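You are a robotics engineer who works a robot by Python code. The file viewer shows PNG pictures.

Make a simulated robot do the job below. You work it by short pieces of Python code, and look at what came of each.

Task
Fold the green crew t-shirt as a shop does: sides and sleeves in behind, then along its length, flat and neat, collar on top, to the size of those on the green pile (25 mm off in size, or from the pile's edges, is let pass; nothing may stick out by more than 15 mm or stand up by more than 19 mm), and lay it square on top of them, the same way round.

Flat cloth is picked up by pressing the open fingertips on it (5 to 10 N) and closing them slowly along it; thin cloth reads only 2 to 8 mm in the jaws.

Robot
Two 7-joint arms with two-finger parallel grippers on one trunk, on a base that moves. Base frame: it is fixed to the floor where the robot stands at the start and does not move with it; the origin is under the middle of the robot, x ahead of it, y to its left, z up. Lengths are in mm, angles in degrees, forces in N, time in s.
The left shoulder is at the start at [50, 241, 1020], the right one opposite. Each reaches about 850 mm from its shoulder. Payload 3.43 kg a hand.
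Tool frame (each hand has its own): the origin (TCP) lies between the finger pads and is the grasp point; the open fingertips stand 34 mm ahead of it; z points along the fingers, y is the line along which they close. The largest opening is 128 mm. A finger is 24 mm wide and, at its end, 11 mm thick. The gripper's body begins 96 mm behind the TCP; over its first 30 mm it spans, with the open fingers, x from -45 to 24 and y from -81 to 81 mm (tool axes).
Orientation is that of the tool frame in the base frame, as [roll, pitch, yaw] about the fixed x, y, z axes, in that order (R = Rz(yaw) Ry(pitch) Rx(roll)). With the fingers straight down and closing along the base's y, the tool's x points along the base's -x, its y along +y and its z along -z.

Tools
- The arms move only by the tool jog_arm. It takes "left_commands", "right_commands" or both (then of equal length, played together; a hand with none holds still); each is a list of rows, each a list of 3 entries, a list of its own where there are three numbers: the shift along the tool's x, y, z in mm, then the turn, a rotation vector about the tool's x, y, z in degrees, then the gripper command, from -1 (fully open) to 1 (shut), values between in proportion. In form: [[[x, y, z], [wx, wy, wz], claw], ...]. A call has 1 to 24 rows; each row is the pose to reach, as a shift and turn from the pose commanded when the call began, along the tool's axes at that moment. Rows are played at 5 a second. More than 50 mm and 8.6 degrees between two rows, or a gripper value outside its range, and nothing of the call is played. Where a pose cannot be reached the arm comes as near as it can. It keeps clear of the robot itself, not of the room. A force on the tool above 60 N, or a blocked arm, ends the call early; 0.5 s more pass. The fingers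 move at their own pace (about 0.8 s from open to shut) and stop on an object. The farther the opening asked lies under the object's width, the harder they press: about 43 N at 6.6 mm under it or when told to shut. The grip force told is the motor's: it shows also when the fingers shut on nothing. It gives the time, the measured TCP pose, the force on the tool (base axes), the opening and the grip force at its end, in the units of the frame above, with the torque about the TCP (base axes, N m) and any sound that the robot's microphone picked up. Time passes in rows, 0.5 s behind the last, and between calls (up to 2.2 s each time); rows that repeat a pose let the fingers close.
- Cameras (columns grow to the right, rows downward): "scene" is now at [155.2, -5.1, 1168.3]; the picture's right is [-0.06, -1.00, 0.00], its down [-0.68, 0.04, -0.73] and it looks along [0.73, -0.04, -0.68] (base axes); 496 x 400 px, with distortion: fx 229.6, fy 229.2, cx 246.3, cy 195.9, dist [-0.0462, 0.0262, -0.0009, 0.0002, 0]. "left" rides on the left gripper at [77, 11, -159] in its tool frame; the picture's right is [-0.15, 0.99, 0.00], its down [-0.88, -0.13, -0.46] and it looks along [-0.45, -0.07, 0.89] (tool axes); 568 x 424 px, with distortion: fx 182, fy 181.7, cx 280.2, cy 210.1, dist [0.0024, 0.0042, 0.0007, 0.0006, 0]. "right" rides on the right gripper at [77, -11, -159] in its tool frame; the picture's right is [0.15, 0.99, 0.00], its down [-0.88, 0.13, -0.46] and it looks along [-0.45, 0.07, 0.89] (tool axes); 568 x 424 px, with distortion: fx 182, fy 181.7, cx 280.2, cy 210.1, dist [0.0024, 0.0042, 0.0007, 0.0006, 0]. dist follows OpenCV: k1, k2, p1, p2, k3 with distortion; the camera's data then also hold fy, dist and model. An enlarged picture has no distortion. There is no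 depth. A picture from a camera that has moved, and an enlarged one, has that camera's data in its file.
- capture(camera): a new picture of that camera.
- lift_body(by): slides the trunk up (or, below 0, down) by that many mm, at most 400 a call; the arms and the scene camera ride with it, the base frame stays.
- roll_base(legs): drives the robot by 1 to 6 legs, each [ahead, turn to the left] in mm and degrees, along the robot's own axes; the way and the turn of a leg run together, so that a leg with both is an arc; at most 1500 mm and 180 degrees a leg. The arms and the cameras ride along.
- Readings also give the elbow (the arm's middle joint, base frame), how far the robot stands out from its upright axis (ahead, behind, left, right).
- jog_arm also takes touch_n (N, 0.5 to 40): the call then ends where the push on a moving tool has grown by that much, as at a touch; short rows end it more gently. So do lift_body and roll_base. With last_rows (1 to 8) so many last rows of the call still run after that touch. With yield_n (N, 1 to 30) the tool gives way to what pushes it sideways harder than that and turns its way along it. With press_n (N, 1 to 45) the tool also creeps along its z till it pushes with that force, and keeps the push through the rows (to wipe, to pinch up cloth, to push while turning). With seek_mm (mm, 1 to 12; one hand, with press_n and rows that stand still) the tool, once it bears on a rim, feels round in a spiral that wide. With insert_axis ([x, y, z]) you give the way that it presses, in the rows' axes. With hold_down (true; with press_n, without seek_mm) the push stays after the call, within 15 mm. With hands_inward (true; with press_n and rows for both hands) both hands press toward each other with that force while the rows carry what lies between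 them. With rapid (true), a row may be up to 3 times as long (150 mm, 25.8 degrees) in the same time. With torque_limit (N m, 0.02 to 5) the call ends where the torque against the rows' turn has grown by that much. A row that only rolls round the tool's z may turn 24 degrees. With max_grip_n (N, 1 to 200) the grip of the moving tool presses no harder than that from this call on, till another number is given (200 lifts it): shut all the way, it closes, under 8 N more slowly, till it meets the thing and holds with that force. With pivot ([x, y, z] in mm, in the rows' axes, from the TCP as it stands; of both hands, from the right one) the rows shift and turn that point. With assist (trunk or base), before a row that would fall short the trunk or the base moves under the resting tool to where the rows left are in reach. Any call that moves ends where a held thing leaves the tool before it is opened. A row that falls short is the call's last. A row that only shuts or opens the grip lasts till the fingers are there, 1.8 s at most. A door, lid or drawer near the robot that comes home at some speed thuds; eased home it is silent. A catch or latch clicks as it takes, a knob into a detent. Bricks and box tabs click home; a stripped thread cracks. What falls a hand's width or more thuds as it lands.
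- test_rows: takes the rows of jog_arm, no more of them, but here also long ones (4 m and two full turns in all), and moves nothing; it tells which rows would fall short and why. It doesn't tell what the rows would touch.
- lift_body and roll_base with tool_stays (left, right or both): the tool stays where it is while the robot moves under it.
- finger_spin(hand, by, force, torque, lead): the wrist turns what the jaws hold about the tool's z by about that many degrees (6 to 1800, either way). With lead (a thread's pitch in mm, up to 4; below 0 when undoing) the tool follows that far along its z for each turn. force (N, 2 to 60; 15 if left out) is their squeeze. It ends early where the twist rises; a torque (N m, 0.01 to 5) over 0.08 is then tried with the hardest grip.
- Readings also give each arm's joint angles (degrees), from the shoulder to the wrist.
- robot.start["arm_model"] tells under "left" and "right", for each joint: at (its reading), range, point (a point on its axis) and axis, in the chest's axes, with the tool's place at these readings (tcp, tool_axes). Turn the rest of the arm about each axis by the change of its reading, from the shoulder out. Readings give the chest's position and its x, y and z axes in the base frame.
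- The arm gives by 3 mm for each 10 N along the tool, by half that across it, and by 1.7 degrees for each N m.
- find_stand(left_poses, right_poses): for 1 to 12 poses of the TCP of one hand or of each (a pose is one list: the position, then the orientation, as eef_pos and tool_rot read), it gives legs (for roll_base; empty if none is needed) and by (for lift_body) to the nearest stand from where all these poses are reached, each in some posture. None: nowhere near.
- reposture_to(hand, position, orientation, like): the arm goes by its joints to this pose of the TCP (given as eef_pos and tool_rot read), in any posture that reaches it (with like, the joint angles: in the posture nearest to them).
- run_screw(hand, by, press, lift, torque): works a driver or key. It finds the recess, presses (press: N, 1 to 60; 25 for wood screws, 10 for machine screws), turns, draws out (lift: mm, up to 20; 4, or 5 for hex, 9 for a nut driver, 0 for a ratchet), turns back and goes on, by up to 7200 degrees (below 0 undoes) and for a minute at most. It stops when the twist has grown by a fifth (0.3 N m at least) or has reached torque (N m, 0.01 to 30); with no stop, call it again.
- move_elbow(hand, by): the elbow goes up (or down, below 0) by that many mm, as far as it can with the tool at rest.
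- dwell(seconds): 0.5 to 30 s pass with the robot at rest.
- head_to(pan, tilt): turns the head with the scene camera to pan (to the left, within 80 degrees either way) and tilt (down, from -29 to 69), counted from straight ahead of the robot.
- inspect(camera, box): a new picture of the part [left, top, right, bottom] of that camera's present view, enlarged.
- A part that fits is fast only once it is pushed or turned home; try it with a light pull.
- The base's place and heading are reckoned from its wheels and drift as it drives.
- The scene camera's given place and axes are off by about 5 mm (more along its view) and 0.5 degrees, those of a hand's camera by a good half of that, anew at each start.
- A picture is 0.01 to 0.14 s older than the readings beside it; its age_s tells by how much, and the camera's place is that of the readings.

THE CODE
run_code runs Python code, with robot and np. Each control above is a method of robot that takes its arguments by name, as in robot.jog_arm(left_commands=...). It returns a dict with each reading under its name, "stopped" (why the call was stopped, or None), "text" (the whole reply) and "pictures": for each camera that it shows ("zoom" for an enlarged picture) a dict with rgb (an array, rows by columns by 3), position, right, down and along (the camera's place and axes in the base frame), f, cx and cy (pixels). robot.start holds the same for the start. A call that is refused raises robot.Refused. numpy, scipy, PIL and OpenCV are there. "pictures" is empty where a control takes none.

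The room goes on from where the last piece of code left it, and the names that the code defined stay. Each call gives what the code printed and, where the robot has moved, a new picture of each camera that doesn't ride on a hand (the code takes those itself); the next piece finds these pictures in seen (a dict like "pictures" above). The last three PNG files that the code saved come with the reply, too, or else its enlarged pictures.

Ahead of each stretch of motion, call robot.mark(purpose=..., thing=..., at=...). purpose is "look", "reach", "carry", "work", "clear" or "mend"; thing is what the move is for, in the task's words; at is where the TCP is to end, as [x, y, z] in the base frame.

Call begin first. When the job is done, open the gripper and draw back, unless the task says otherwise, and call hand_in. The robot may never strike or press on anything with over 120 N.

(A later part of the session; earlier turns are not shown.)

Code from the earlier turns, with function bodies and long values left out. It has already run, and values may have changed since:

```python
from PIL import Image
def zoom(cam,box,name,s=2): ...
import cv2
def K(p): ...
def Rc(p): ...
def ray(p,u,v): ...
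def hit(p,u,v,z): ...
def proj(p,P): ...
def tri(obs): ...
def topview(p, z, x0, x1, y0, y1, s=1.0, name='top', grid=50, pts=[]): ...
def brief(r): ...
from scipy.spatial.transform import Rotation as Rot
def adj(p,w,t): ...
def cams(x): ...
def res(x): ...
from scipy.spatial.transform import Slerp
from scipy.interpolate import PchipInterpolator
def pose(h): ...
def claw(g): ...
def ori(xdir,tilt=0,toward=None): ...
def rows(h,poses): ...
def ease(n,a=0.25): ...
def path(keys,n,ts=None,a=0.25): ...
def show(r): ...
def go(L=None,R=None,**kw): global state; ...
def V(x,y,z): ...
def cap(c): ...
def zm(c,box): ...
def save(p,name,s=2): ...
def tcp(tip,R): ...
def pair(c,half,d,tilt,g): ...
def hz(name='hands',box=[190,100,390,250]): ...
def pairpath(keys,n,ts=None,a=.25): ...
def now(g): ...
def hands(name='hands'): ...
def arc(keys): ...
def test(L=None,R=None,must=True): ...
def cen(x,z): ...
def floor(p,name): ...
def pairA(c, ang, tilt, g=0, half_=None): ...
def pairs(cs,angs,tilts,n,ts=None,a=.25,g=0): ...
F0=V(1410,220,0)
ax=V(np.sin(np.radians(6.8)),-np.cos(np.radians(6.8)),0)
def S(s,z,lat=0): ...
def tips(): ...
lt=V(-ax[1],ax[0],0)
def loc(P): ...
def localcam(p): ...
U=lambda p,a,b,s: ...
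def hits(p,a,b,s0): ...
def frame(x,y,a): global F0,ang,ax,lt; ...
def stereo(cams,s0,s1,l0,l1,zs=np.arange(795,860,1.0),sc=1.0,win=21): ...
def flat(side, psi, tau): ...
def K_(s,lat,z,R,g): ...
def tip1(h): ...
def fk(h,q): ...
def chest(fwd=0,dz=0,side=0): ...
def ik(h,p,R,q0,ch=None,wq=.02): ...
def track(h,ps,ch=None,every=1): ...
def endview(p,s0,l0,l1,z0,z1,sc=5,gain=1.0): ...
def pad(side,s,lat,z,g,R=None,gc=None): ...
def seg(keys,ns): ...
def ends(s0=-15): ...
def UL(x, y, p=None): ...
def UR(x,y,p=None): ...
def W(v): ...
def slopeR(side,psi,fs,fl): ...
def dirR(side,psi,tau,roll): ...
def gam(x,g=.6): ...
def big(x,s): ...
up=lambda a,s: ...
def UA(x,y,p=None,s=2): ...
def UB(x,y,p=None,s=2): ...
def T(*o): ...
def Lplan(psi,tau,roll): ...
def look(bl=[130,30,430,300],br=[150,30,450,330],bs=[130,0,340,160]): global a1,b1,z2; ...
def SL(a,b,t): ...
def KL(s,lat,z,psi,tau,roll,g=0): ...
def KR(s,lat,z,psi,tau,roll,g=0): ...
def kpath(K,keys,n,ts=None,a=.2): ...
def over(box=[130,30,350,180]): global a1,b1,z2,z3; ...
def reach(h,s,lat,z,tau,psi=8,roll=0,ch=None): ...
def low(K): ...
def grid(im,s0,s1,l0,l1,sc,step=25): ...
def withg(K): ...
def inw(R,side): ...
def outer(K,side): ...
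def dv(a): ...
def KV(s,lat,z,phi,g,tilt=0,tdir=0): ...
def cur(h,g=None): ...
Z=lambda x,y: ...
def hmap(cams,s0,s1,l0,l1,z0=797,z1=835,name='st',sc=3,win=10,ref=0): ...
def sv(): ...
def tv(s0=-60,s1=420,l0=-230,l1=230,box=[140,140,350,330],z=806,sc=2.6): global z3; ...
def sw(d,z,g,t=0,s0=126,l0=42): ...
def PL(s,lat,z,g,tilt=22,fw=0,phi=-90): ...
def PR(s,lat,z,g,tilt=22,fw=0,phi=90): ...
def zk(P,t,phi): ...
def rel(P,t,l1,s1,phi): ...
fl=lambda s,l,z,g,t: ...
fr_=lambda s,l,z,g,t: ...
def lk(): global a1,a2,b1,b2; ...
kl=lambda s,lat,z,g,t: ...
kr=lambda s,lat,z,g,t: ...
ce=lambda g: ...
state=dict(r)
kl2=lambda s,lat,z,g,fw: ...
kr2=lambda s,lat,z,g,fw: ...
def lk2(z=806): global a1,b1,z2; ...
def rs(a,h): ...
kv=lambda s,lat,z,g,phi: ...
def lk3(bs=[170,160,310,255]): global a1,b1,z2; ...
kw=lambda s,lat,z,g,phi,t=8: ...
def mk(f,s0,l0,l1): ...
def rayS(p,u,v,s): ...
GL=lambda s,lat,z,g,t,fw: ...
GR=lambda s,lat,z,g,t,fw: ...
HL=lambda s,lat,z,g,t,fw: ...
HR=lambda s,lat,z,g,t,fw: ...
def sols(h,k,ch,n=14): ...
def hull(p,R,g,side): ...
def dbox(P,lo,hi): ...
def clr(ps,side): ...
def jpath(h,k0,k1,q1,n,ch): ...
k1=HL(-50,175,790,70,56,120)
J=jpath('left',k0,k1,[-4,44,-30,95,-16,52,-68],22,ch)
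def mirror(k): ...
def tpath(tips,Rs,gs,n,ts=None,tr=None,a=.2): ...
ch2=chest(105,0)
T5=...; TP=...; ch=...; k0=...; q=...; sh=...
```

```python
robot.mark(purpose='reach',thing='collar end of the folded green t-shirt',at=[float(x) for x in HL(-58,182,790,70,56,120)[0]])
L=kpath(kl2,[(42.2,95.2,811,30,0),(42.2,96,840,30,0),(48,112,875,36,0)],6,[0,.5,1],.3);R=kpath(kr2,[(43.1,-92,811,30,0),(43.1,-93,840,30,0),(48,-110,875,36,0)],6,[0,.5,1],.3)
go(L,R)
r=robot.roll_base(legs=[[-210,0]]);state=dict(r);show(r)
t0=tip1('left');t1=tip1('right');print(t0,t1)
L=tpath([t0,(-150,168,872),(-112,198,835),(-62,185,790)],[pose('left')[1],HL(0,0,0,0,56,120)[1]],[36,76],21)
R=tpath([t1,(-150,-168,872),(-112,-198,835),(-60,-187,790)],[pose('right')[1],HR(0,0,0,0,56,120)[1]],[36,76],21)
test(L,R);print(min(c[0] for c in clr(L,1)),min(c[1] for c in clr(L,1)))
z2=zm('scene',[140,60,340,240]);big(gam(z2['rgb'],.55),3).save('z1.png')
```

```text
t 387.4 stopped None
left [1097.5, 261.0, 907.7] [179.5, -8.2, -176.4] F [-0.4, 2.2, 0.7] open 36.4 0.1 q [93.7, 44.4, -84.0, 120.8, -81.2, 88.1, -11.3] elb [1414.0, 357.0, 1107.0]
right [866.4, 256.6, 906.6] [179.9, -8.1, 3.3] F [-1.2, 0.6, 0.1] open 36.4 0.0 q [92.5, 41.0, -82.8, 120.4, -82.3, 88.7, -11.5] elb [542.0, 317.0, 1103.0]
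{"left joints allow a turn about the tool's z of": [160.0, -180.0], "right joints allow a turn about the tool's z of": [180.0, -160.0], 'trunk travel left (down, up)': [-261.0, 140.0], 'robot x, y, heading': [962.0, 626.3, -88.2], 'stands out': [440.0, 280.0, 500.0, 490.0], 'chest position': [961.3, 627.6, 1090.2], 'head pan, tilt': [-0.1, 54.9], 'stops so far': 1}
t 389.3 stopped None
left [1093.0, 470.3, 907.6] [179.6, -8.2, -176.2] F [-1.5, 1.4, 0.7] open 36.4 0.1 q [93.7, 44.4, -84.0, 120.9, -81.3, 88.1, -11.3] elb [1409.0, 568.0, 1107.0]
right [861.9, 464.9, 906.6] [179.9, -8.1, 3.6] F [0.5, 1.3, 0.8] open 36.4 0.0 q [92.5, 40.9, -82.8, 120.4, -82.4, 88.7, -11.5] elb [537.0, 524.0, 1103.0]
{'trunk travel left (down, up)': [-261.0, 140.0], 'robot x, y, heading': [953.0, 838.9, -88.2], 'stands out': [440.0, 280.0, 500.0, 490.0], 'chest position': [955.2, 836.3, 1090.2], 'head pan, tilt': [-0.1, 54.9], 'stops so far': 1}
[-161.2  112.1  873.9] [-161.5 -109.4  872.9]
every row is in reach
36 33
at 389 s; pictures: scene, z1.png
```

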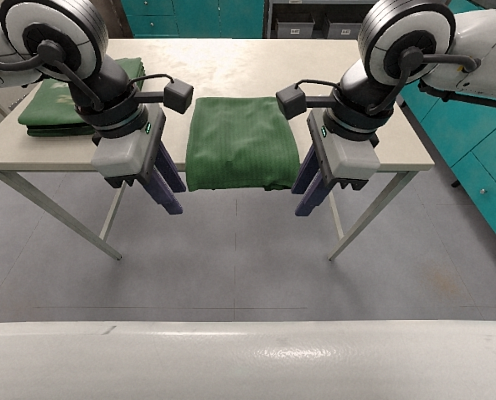

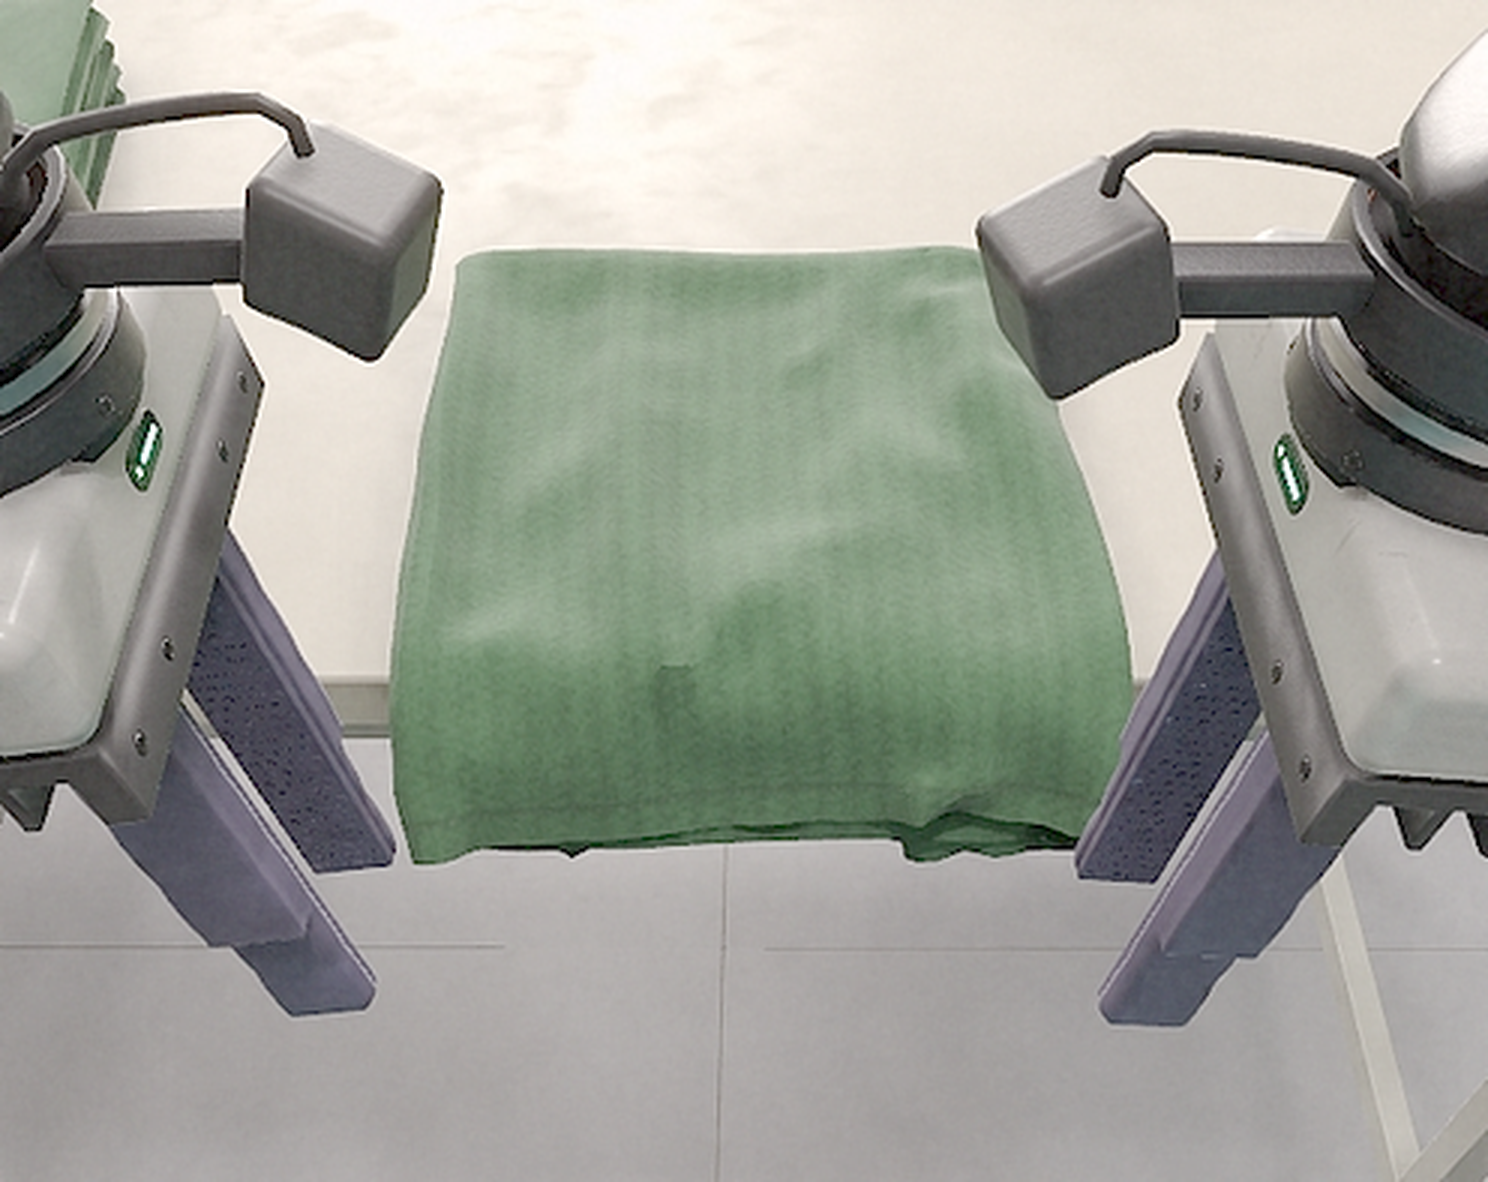

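```python
for px in((360,678),(1140,678)): print('edge top',loc(hit(z2,up(px[0],3),up(px[1],3),799)))
go(L,R);print(tip1('left'),tip1('right'))
a1,b1=hands('hz');z2=zm('scene',[140,80,340,240]);big(gam(z2['rgb'],.55),3).save('z1.png')
def sideview(p,l0,s0,s1,z0,z1,sc=5,gain=1.6):
    p=localcam(p);W_=int((s1-s0)*sc);H=int((z1-z0)*sc)
    Ss,Zs=np.meshgrid(s0+(np.arange(W_)+.5)/sc,z1-(np.arange(H)+.5)/sc)
    uv=proj(p,np.stack([Ss,np.full_like(Ss,l0),Zs],-1).reshape(-1,3)).reshape(H,W_,2).astype(np.float32)
    im=cv2.remap(np.ascontiguousarray(p['rgb']),uv[...,0],uv[...,1],cv2.INTER_CUBIC)
    im=(255*(im/255.)**(1/gain)).astype(np.uint8);ov=im.copy();st=10 if sc>=3 else 25
    for l in range(int(np.ceil(s0/st))*st,s1,st): c=int((l-s0)*sc);cv2.line(ov,(c,0),(c,H),(255,255,0),1)
    for z in range(int(np.ceil(z0/st))*st,z1,st): r=int((z1-z)*sc);cv2.line(ov,(0,r),(W_,r),(255,255,0),1)
    im=cv2.addWeighted(ov,.18,im,.82,0);st*=2
    for l in range(int(np.ceil(s0/st))*st,s1,st): cv2.putText(im,str(l),(int((l-s0)*sc)+2,12),0,.45,(255,0,0),1)
    for z in range(int(np.ceil(z0/st))*st,z1,st): cv2.putText(im,str(z),(2,int((z1-z)*sc)-2),0,.45,(255,0,0),1)
    return im
a2=zm('left',[170,60,390,260]);b2=zm('right',[170,60,390,260])
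Image.fromarray(np.hstack([sideview(a2,130,-120,50,700,860),sideview(b2,-133,-120,50,700,860)])).save('a2.png')
```

```text
edge top [ -0.5 154.1 799. ]
edge top [   4.  -146.9  799. ]
t 394.0 stopped None
left [1191.1, 390.4, 780.3] [72.4, -24.7, -50.7] F [-0.7, 3.4, 2.0] open 76.3 0.0 q [29.0, 56.7, -76.0, 75.5, 27.2, 68.0, -89.1] elb [1450.0, 710.0, 930.0]
right [763.1, 377.8, 780.5] [-71.8, -24.7, -126.7] F [-1.2, -0.2, 1.0] open 76.3 0.1 q [25.6, 56.1, -72.1, 77.9, 26.8, 65.4, -90.8] elb [473.0, 682.0, 923.0]
{"left joints allow a turn about the tool's z of": [130.0, -270.0], "right joints allow a turn about the tool's z of": [280.0, -130.0], 'trunk travel left (down, up)': [-261.0, 140.0], 'robot x, y, heading': [950.6, 835.2, -87.8], 'stands out': [500.0, 280.0, 550.0, 550.0], 'chest position': [955.2, 836.8, 1090.3], 'head pan, tilt': [-0.1, 54.9], 'stops so far': 1}
[-62.3 184.9 789.6] [ -60.3 -186.9  790.1]
at 394 s; pictures: scene, hz.png, z1.png, a2.png
```

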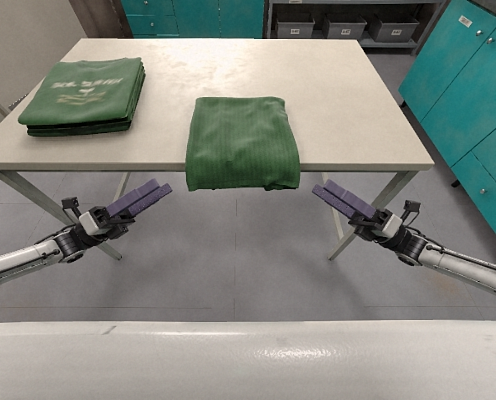

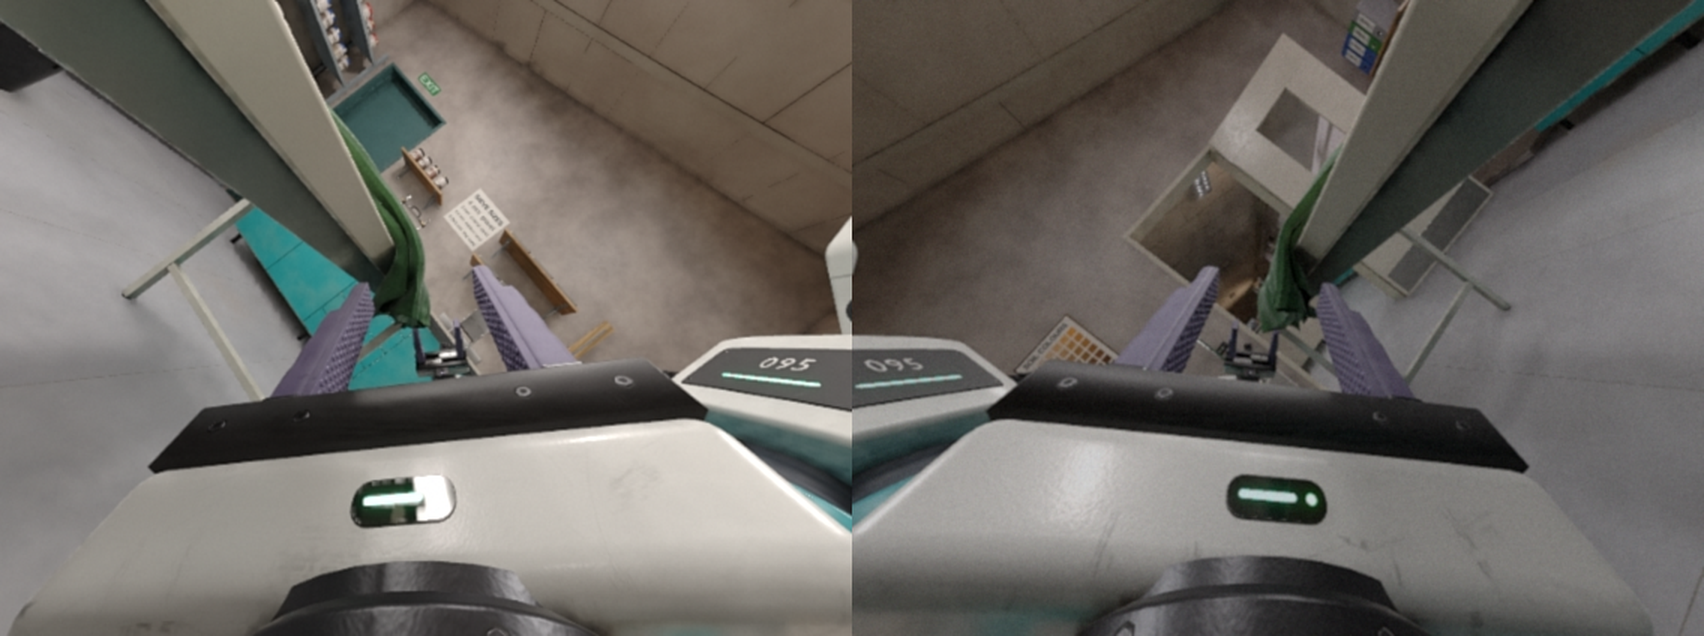

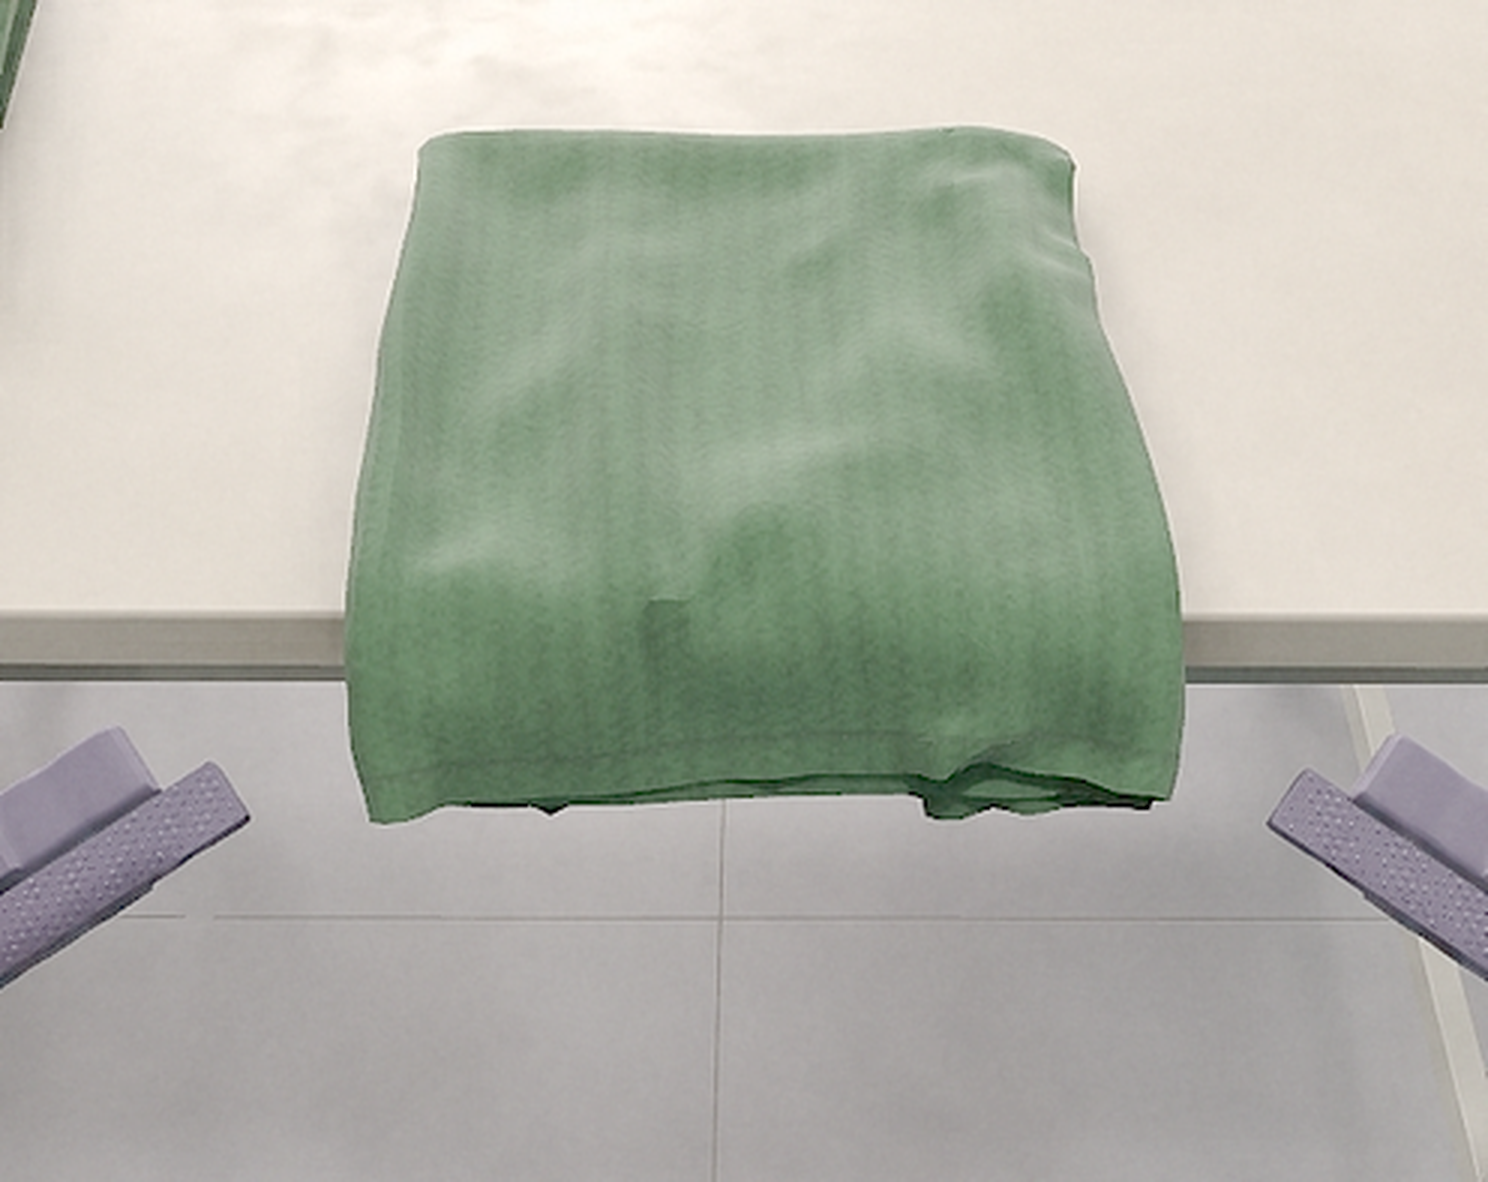

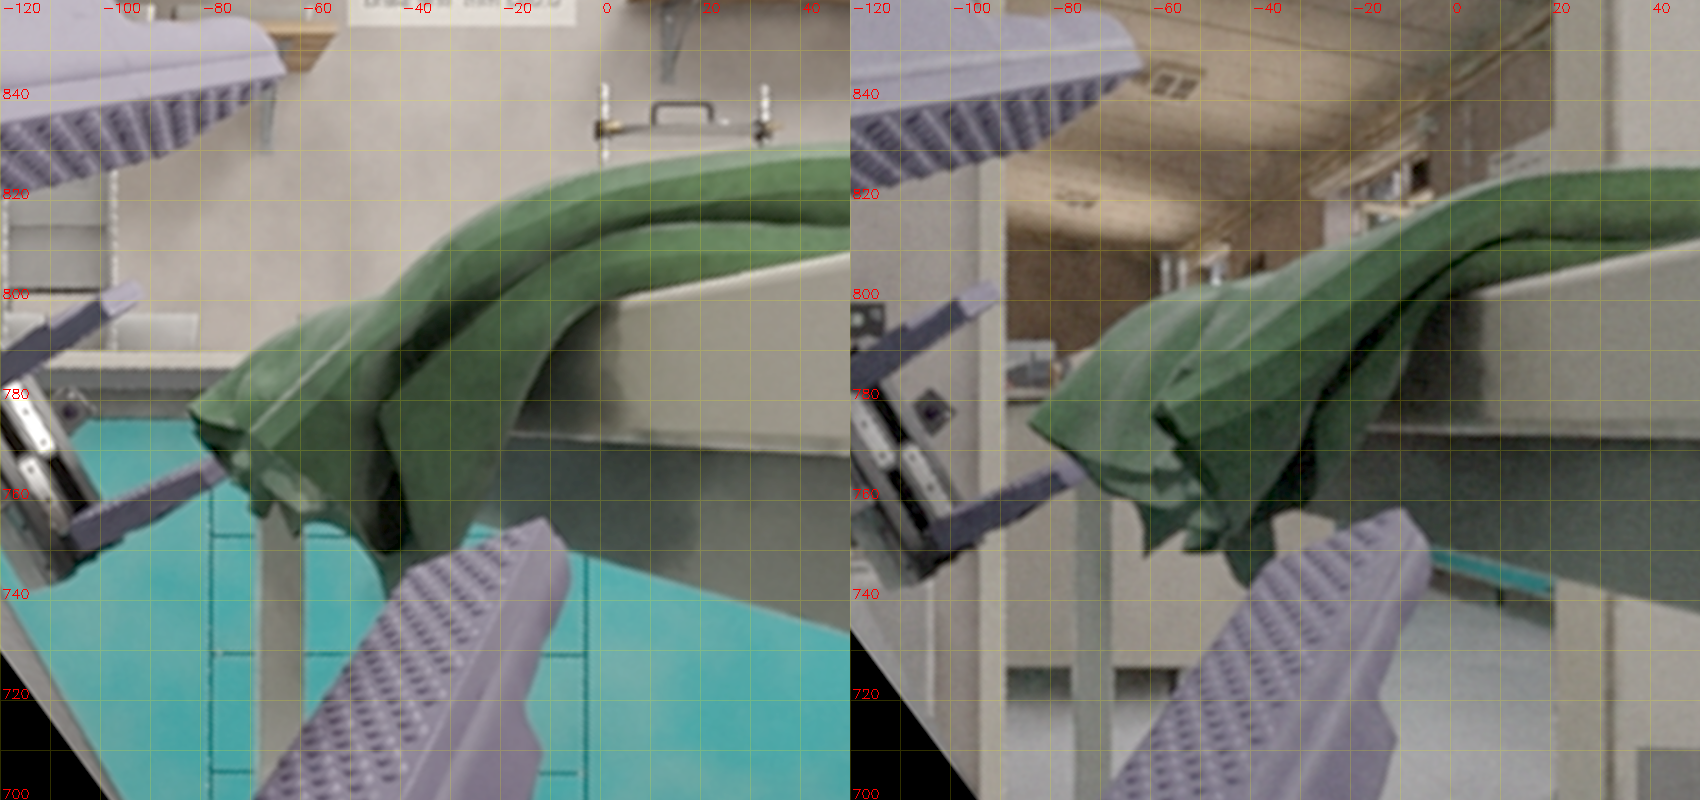

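```python
for px in((347,640),(1183,640),(375,820),(1170,800)): print(loc(hit(z2,up(px[0],3),up(px[1],3),800 if px[1]<700 else 775)))
def lp(F,s,lat,z,g,fw,t=60,gc=None):
    th=np.radians(fw-90);k=F(s-g/2*np.sin(th),lat,z+g/2*np.cos(th),g,t,fw);return k if gc is None else (k[0],k[1],gc)
def padof(h):
    p,R=pose(h);y=R.apply([0,1,0]);y=y*np.sign(y[2]);return loc(p+R.apply([0,0,34])-y*state[h+'_opening']/2)
print(padof('left'),padof('right'))
fl=lambda s,lat,z,g,fw,t:lp(HL,s,lat,z,g,fw,t);fr=lambda s,lat,z,g,fw,t:lp(HR,s,lat,z,g,fw,t)
L=kpath(fl,[(*padof('left'),76,120,56),(-14,172,752,76,141,59),(-8,148,756,76,145,60),(-8,97,756,76,145,60)],15,[0,.4,.6,1],.2)
R=kpath(fr,[(*padof('right'),76,120,56),(-12,-177,752,76,141,59),(-6,-153,756,76,145,60),(-6,-102,756,76,145,60)],15,[0,.4,.6,1],.2)
test(L,R);print([c[0] for c in clr(L,1)],[c[0] for c in clr(R,-1)])
print([round(dbox(hull(*k,1),(20,-600,720),(700,700,775))) for k in L])
```

```text
[-13.5 139.6 800. ]
[  -9.2 -142.8  800. ]
[-70.  126.8 775. ]
[ -58.1 -137.5  775. ]
[-43.3 185.1 756.6] [ -41.  -186.9  757.2]
every row is in reach
[35, 32, 27, 23, 19, 17, 15, 12, 11, 11, 11, 11, 11, 11, 11] [33, 30, 25, 21, 18, 16, 14, 11, 10, 10, 10, 10, 10, 10, 10]
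[48, 44, 37, 31, 26, 22, 19, 16, 15, 15, 15, 15, 15, 15, 15]
at 394 s; pictures: scene
```

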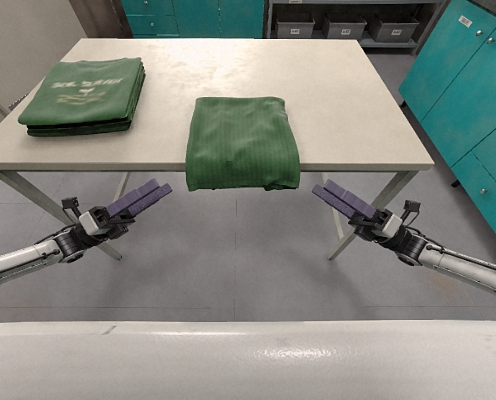

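```python
L=kpath(fl,[(*padof('left'),76,120,56),(-14,172,752,76,141,59),(-8,150,756,76,145,60)],9,[0,.68,1],.2)
R=kpath(fr,[(*padof('right'),76,120,56),(-12,-176,752,76,141,59),(-6,-153,756,76,145,60)],9,[0,.68,1],.2)
go(L,R);print(padof('left'),padof('right'))
def sv2(l=(125,-128),w=(-110,60,690,850)):
    global a2,b2
    a2=zm('left',[170,60,390,260]);b2=zm('right',[170,60,390,260])
    Image.fromarray(np.hstack([sideview(a2,l[0],*w),sideview(b2,l[1],*w)])).save('a2.png')
    Image.fromarray(gam(np.hstack([rs(a2['rgb'],631),rs(b2['rgb'],631)]),.6)).save('b2.png')
sv2((135,-138));z2=zm('scene',[150,130,330,230]);big(gam(z2['rgb'],.55),3).save('z1.png')
```

```text
t 396.2 stopped None
left [1157.6, 360.1, 763.8] [54.1, -44.9, -43.1] F [-0.7, 3.1, 1.3] open 76.3 0.1 q [34.7, 35.5, -73.4, 43.6, 15.9, 89.1, -100.6] elb [1368.0, 647.0, 877.1]
right [796.5, 349.0, 763.4] [-55.1, -45.0, -133.6] F [-3.3, -1.2, 1.0] open 76.3 0.0 q [32.3, 36.8, -70.2, 48.8, 14.4, 84.5, -101.7] elb [550.0, 628.0, 875.0]
{"left joints allow a turn about the tool's z of": [80.0, -280.0], "right joints allow a turn about the tool's z of": [290.0, -80.0], 'trunk travel left (down, up)': [-261.0, 140.0], 'robot x, y, heading': [950.6, 835.2, -87.8], 'stands out': [540.0, 280.0, 470.0, 480.0], 'chest position': [955.2, 836.7, 1090.3], 'head pan, tilt': [-0.1, 54.9], 'stops so far': 1}
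[ -8.4 149.4 756. ] [  -6.  -153.2  755. ]
at 396 s; pictures: scene, a2.png, b2.png, z1.png
```

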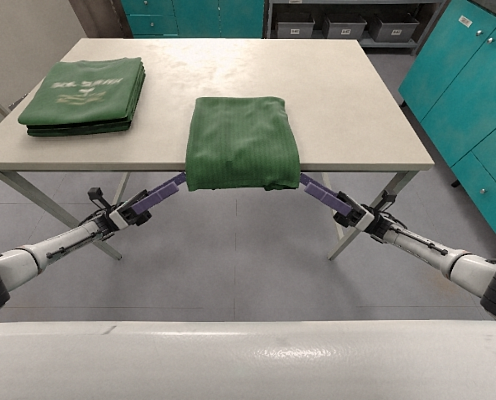

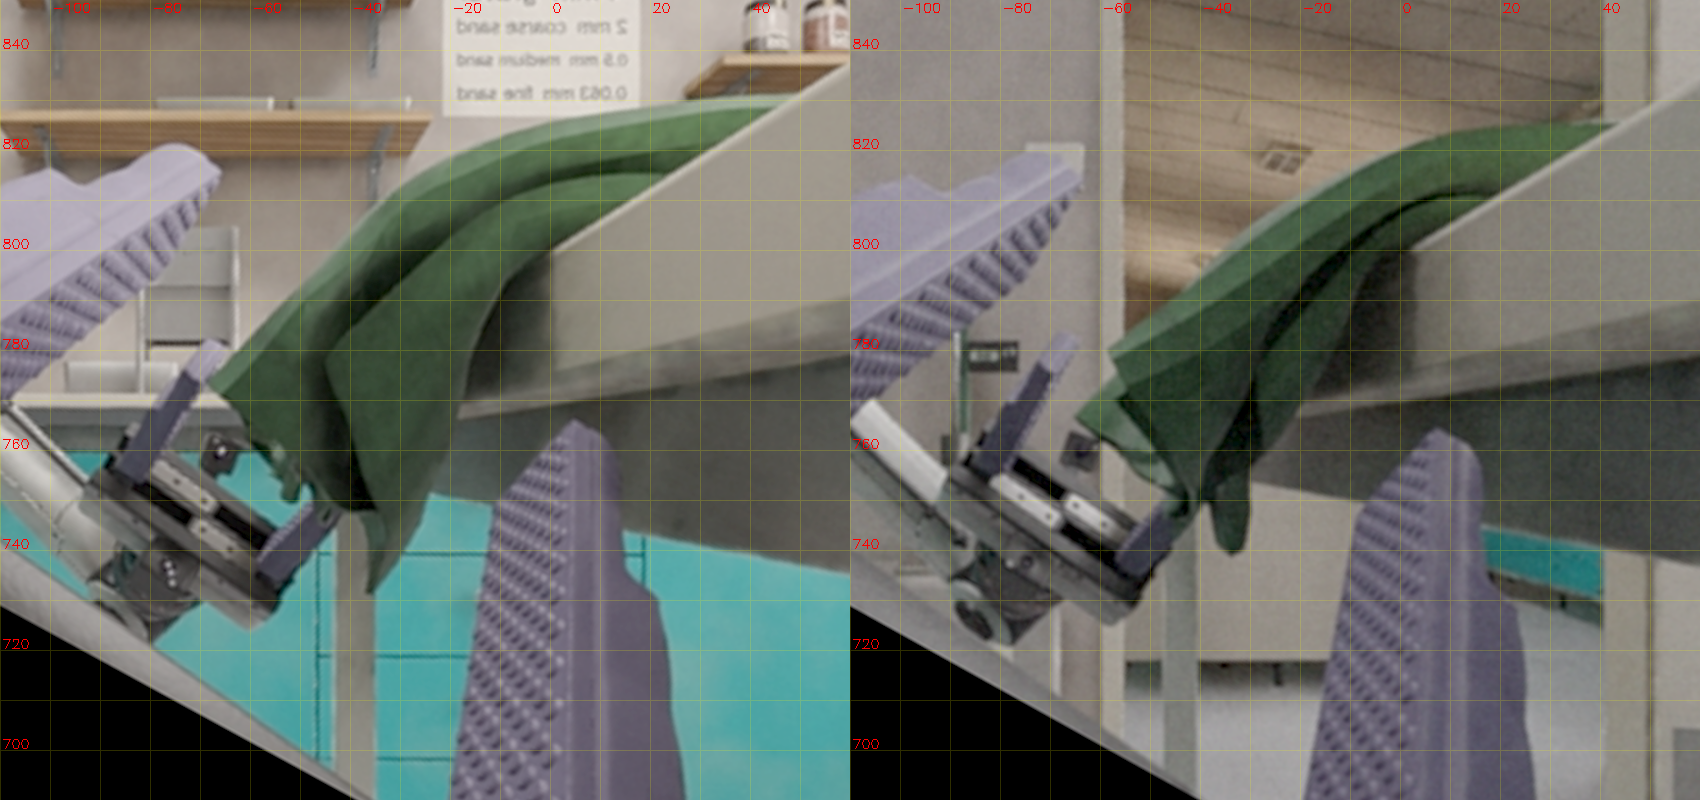

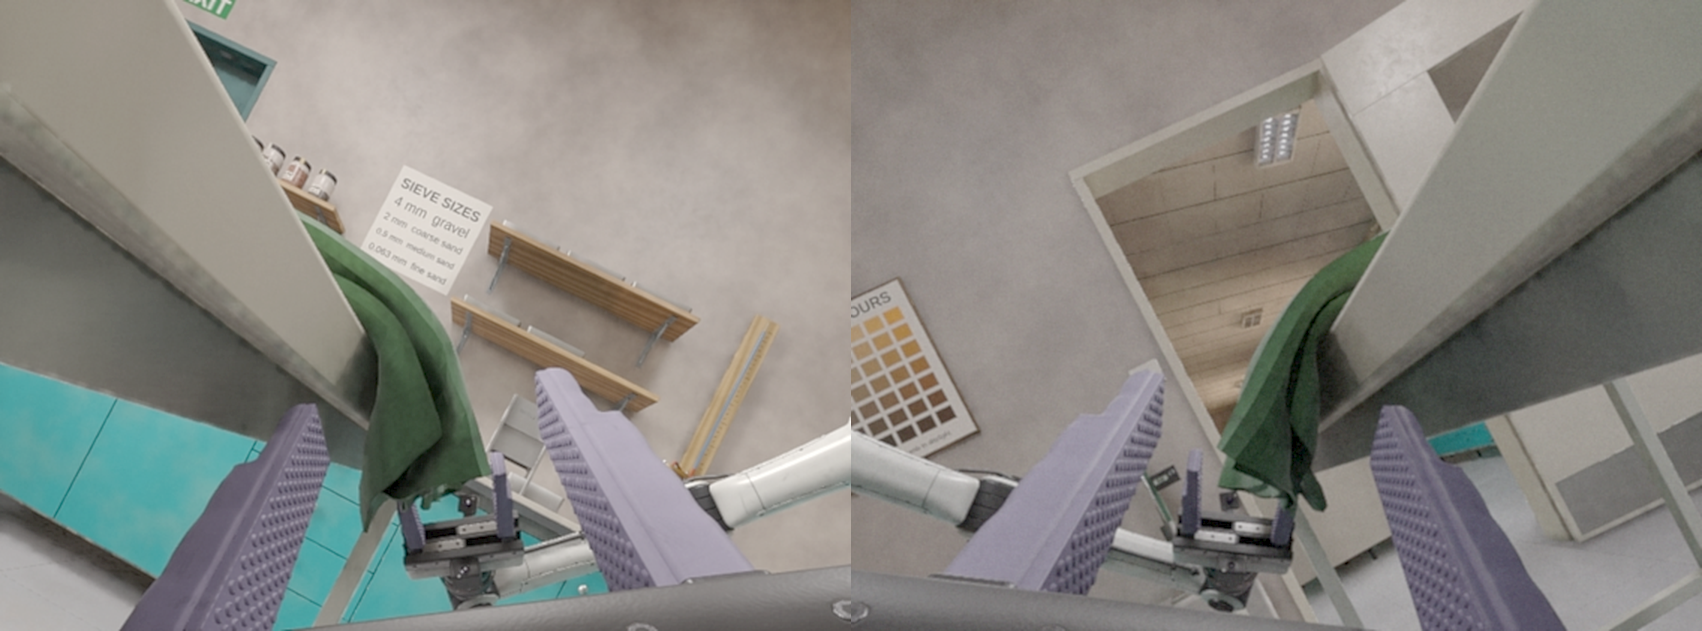

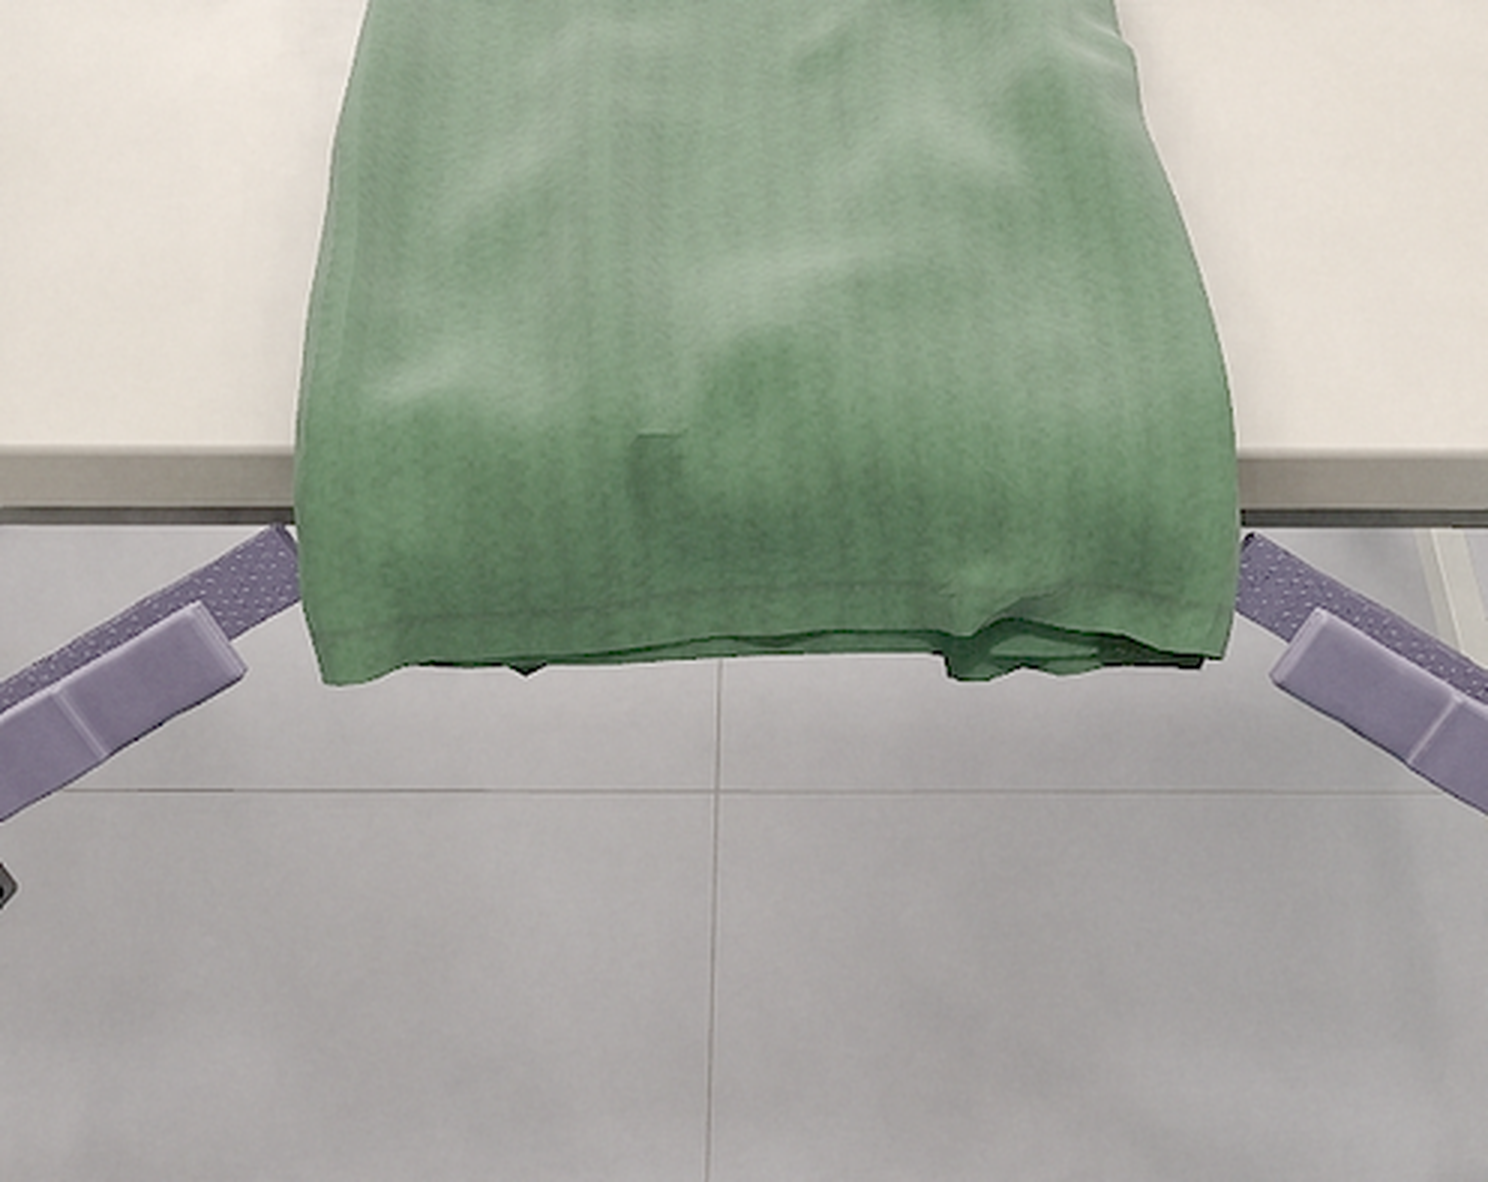

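```python
def ins(f,s0,l0,l1,z0):
    a=kpath(f,[(s0,l0,z0,76,145,60),(s0,l1,z0+1,76,145,60)],6,a=.3)
    a+=kpath(f,[(s0,l1,z0+1,76,145,60),(s0-15,l1,z0+11,12,145,60)],6,a=.01)
    k=lp(HL if l1>0 else HR,s0-15,l1,z0+11,8,145,60,0);return a+[k,k]
L=ins(fl,-8,149.5,97,756);R=ins(fr,-6,-153,-100,756)
test(L,R)
go(L,R);print(padof('left'),padof('right'))
def pull(F,s0,l1,z0):
    return kpath(lambda s,z:lp(F,s,l1,z,8,145,60,0),[(s0,z0),(s0-21,z0-15.5)],5,a=.3)
L=pull(HL,-23,97,767);R=pull(HR,-21,-100,767)
robot.mark(purpose='work',thing='folded green t-shirt',at=[float(x) for x in L[-1][0]])
go(L,R);print(padof('left'),padof('right'))
sv2((135,-138));z2=zm('scene',[150,80,330,230]);big(gam(z2['rgb'],.55),3).save('z1.png')
```

```text
every row is in reach
t 399.2 stopped None
left [1106.1, 345.5, 756.0] [54.4, -45.3, -43.4] F [-0.1, 4.0, 1.7] open 7.1 12.1 q [36.4, 29.6, -75.5, 41.8, 16.4, 85.2, -103.0] elb [1340.0, 631.0, 869.0]
right [849.7, 338.0, 756.2] [-54.4, -45.3, -133.6] F [-2.7, -1.3, 1.2] open 6.3 17.0 q [34.4, 30.0, -72.4, 45.3, 14.6, 81.8, -103.9] elb [584.0, 611.0, 865.0]
{"left joints allow a turn about the tool's z of": [80.0, -280.0], "right joints allow a turn about the tool's z of": [290.0, -80.0], 'trunk travel left (down, up)': [-261.0, 140.0], 'robot x, y, heading': [950.6, 835.2, -87.8], 'stands out': [540.0, 280.0, 440.0, 440.0], 'chest position': [955.2, 836.8, 1090.6], 'head pan, tilt': [-0.1, 54.9], 'stops so far': 1}
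[-23.4  97.6 767.9] [ -22.6 -100.   768.3]
t 400.5 stopped None
left [1104.6, 366.2, 739.5] [54.5, -45.2, -43.4] F [-1.4, 3.5, 1.1] open 7.1 12.0 q [33.5, 29.9, -75.3, 42.7, 16.0, 85.9, -105.3] elb [1341.0, 643.0, 861.0]
right [848.9, 357.6, 739.1] [-54.5, -45.3, -133.6] F [-2.9, -2.0, 0.5] open 6.3 16.3 q [31.7, 29.9, -72.1, 45.2, 14.1, 83.1, -106.0] elb [584.0, 622.0, 857.0]
{"left joints allow a turn about the tool's z of": [70.0, -290.0], "right joints allow a turn about the tool's z of": [290.0, -70.0], 'trunk travel left (down, up)': [-261.0, 140.0], 'robot x, y, heading': [950.6, 835.1, -87.8], 'stands out': [520.0, 280.0, 440.0, 440.0], 'chest position': [955.2, 836.7, 1090.6], 'head pan, tilt': [-0.1, 54.9], 'stops so far': 1}
[-44.1  96.6 751.4] [ -42.2 -100.3  751.2]
at 401 s; pictures: scene, a2.png, b2.png, z1.png
```

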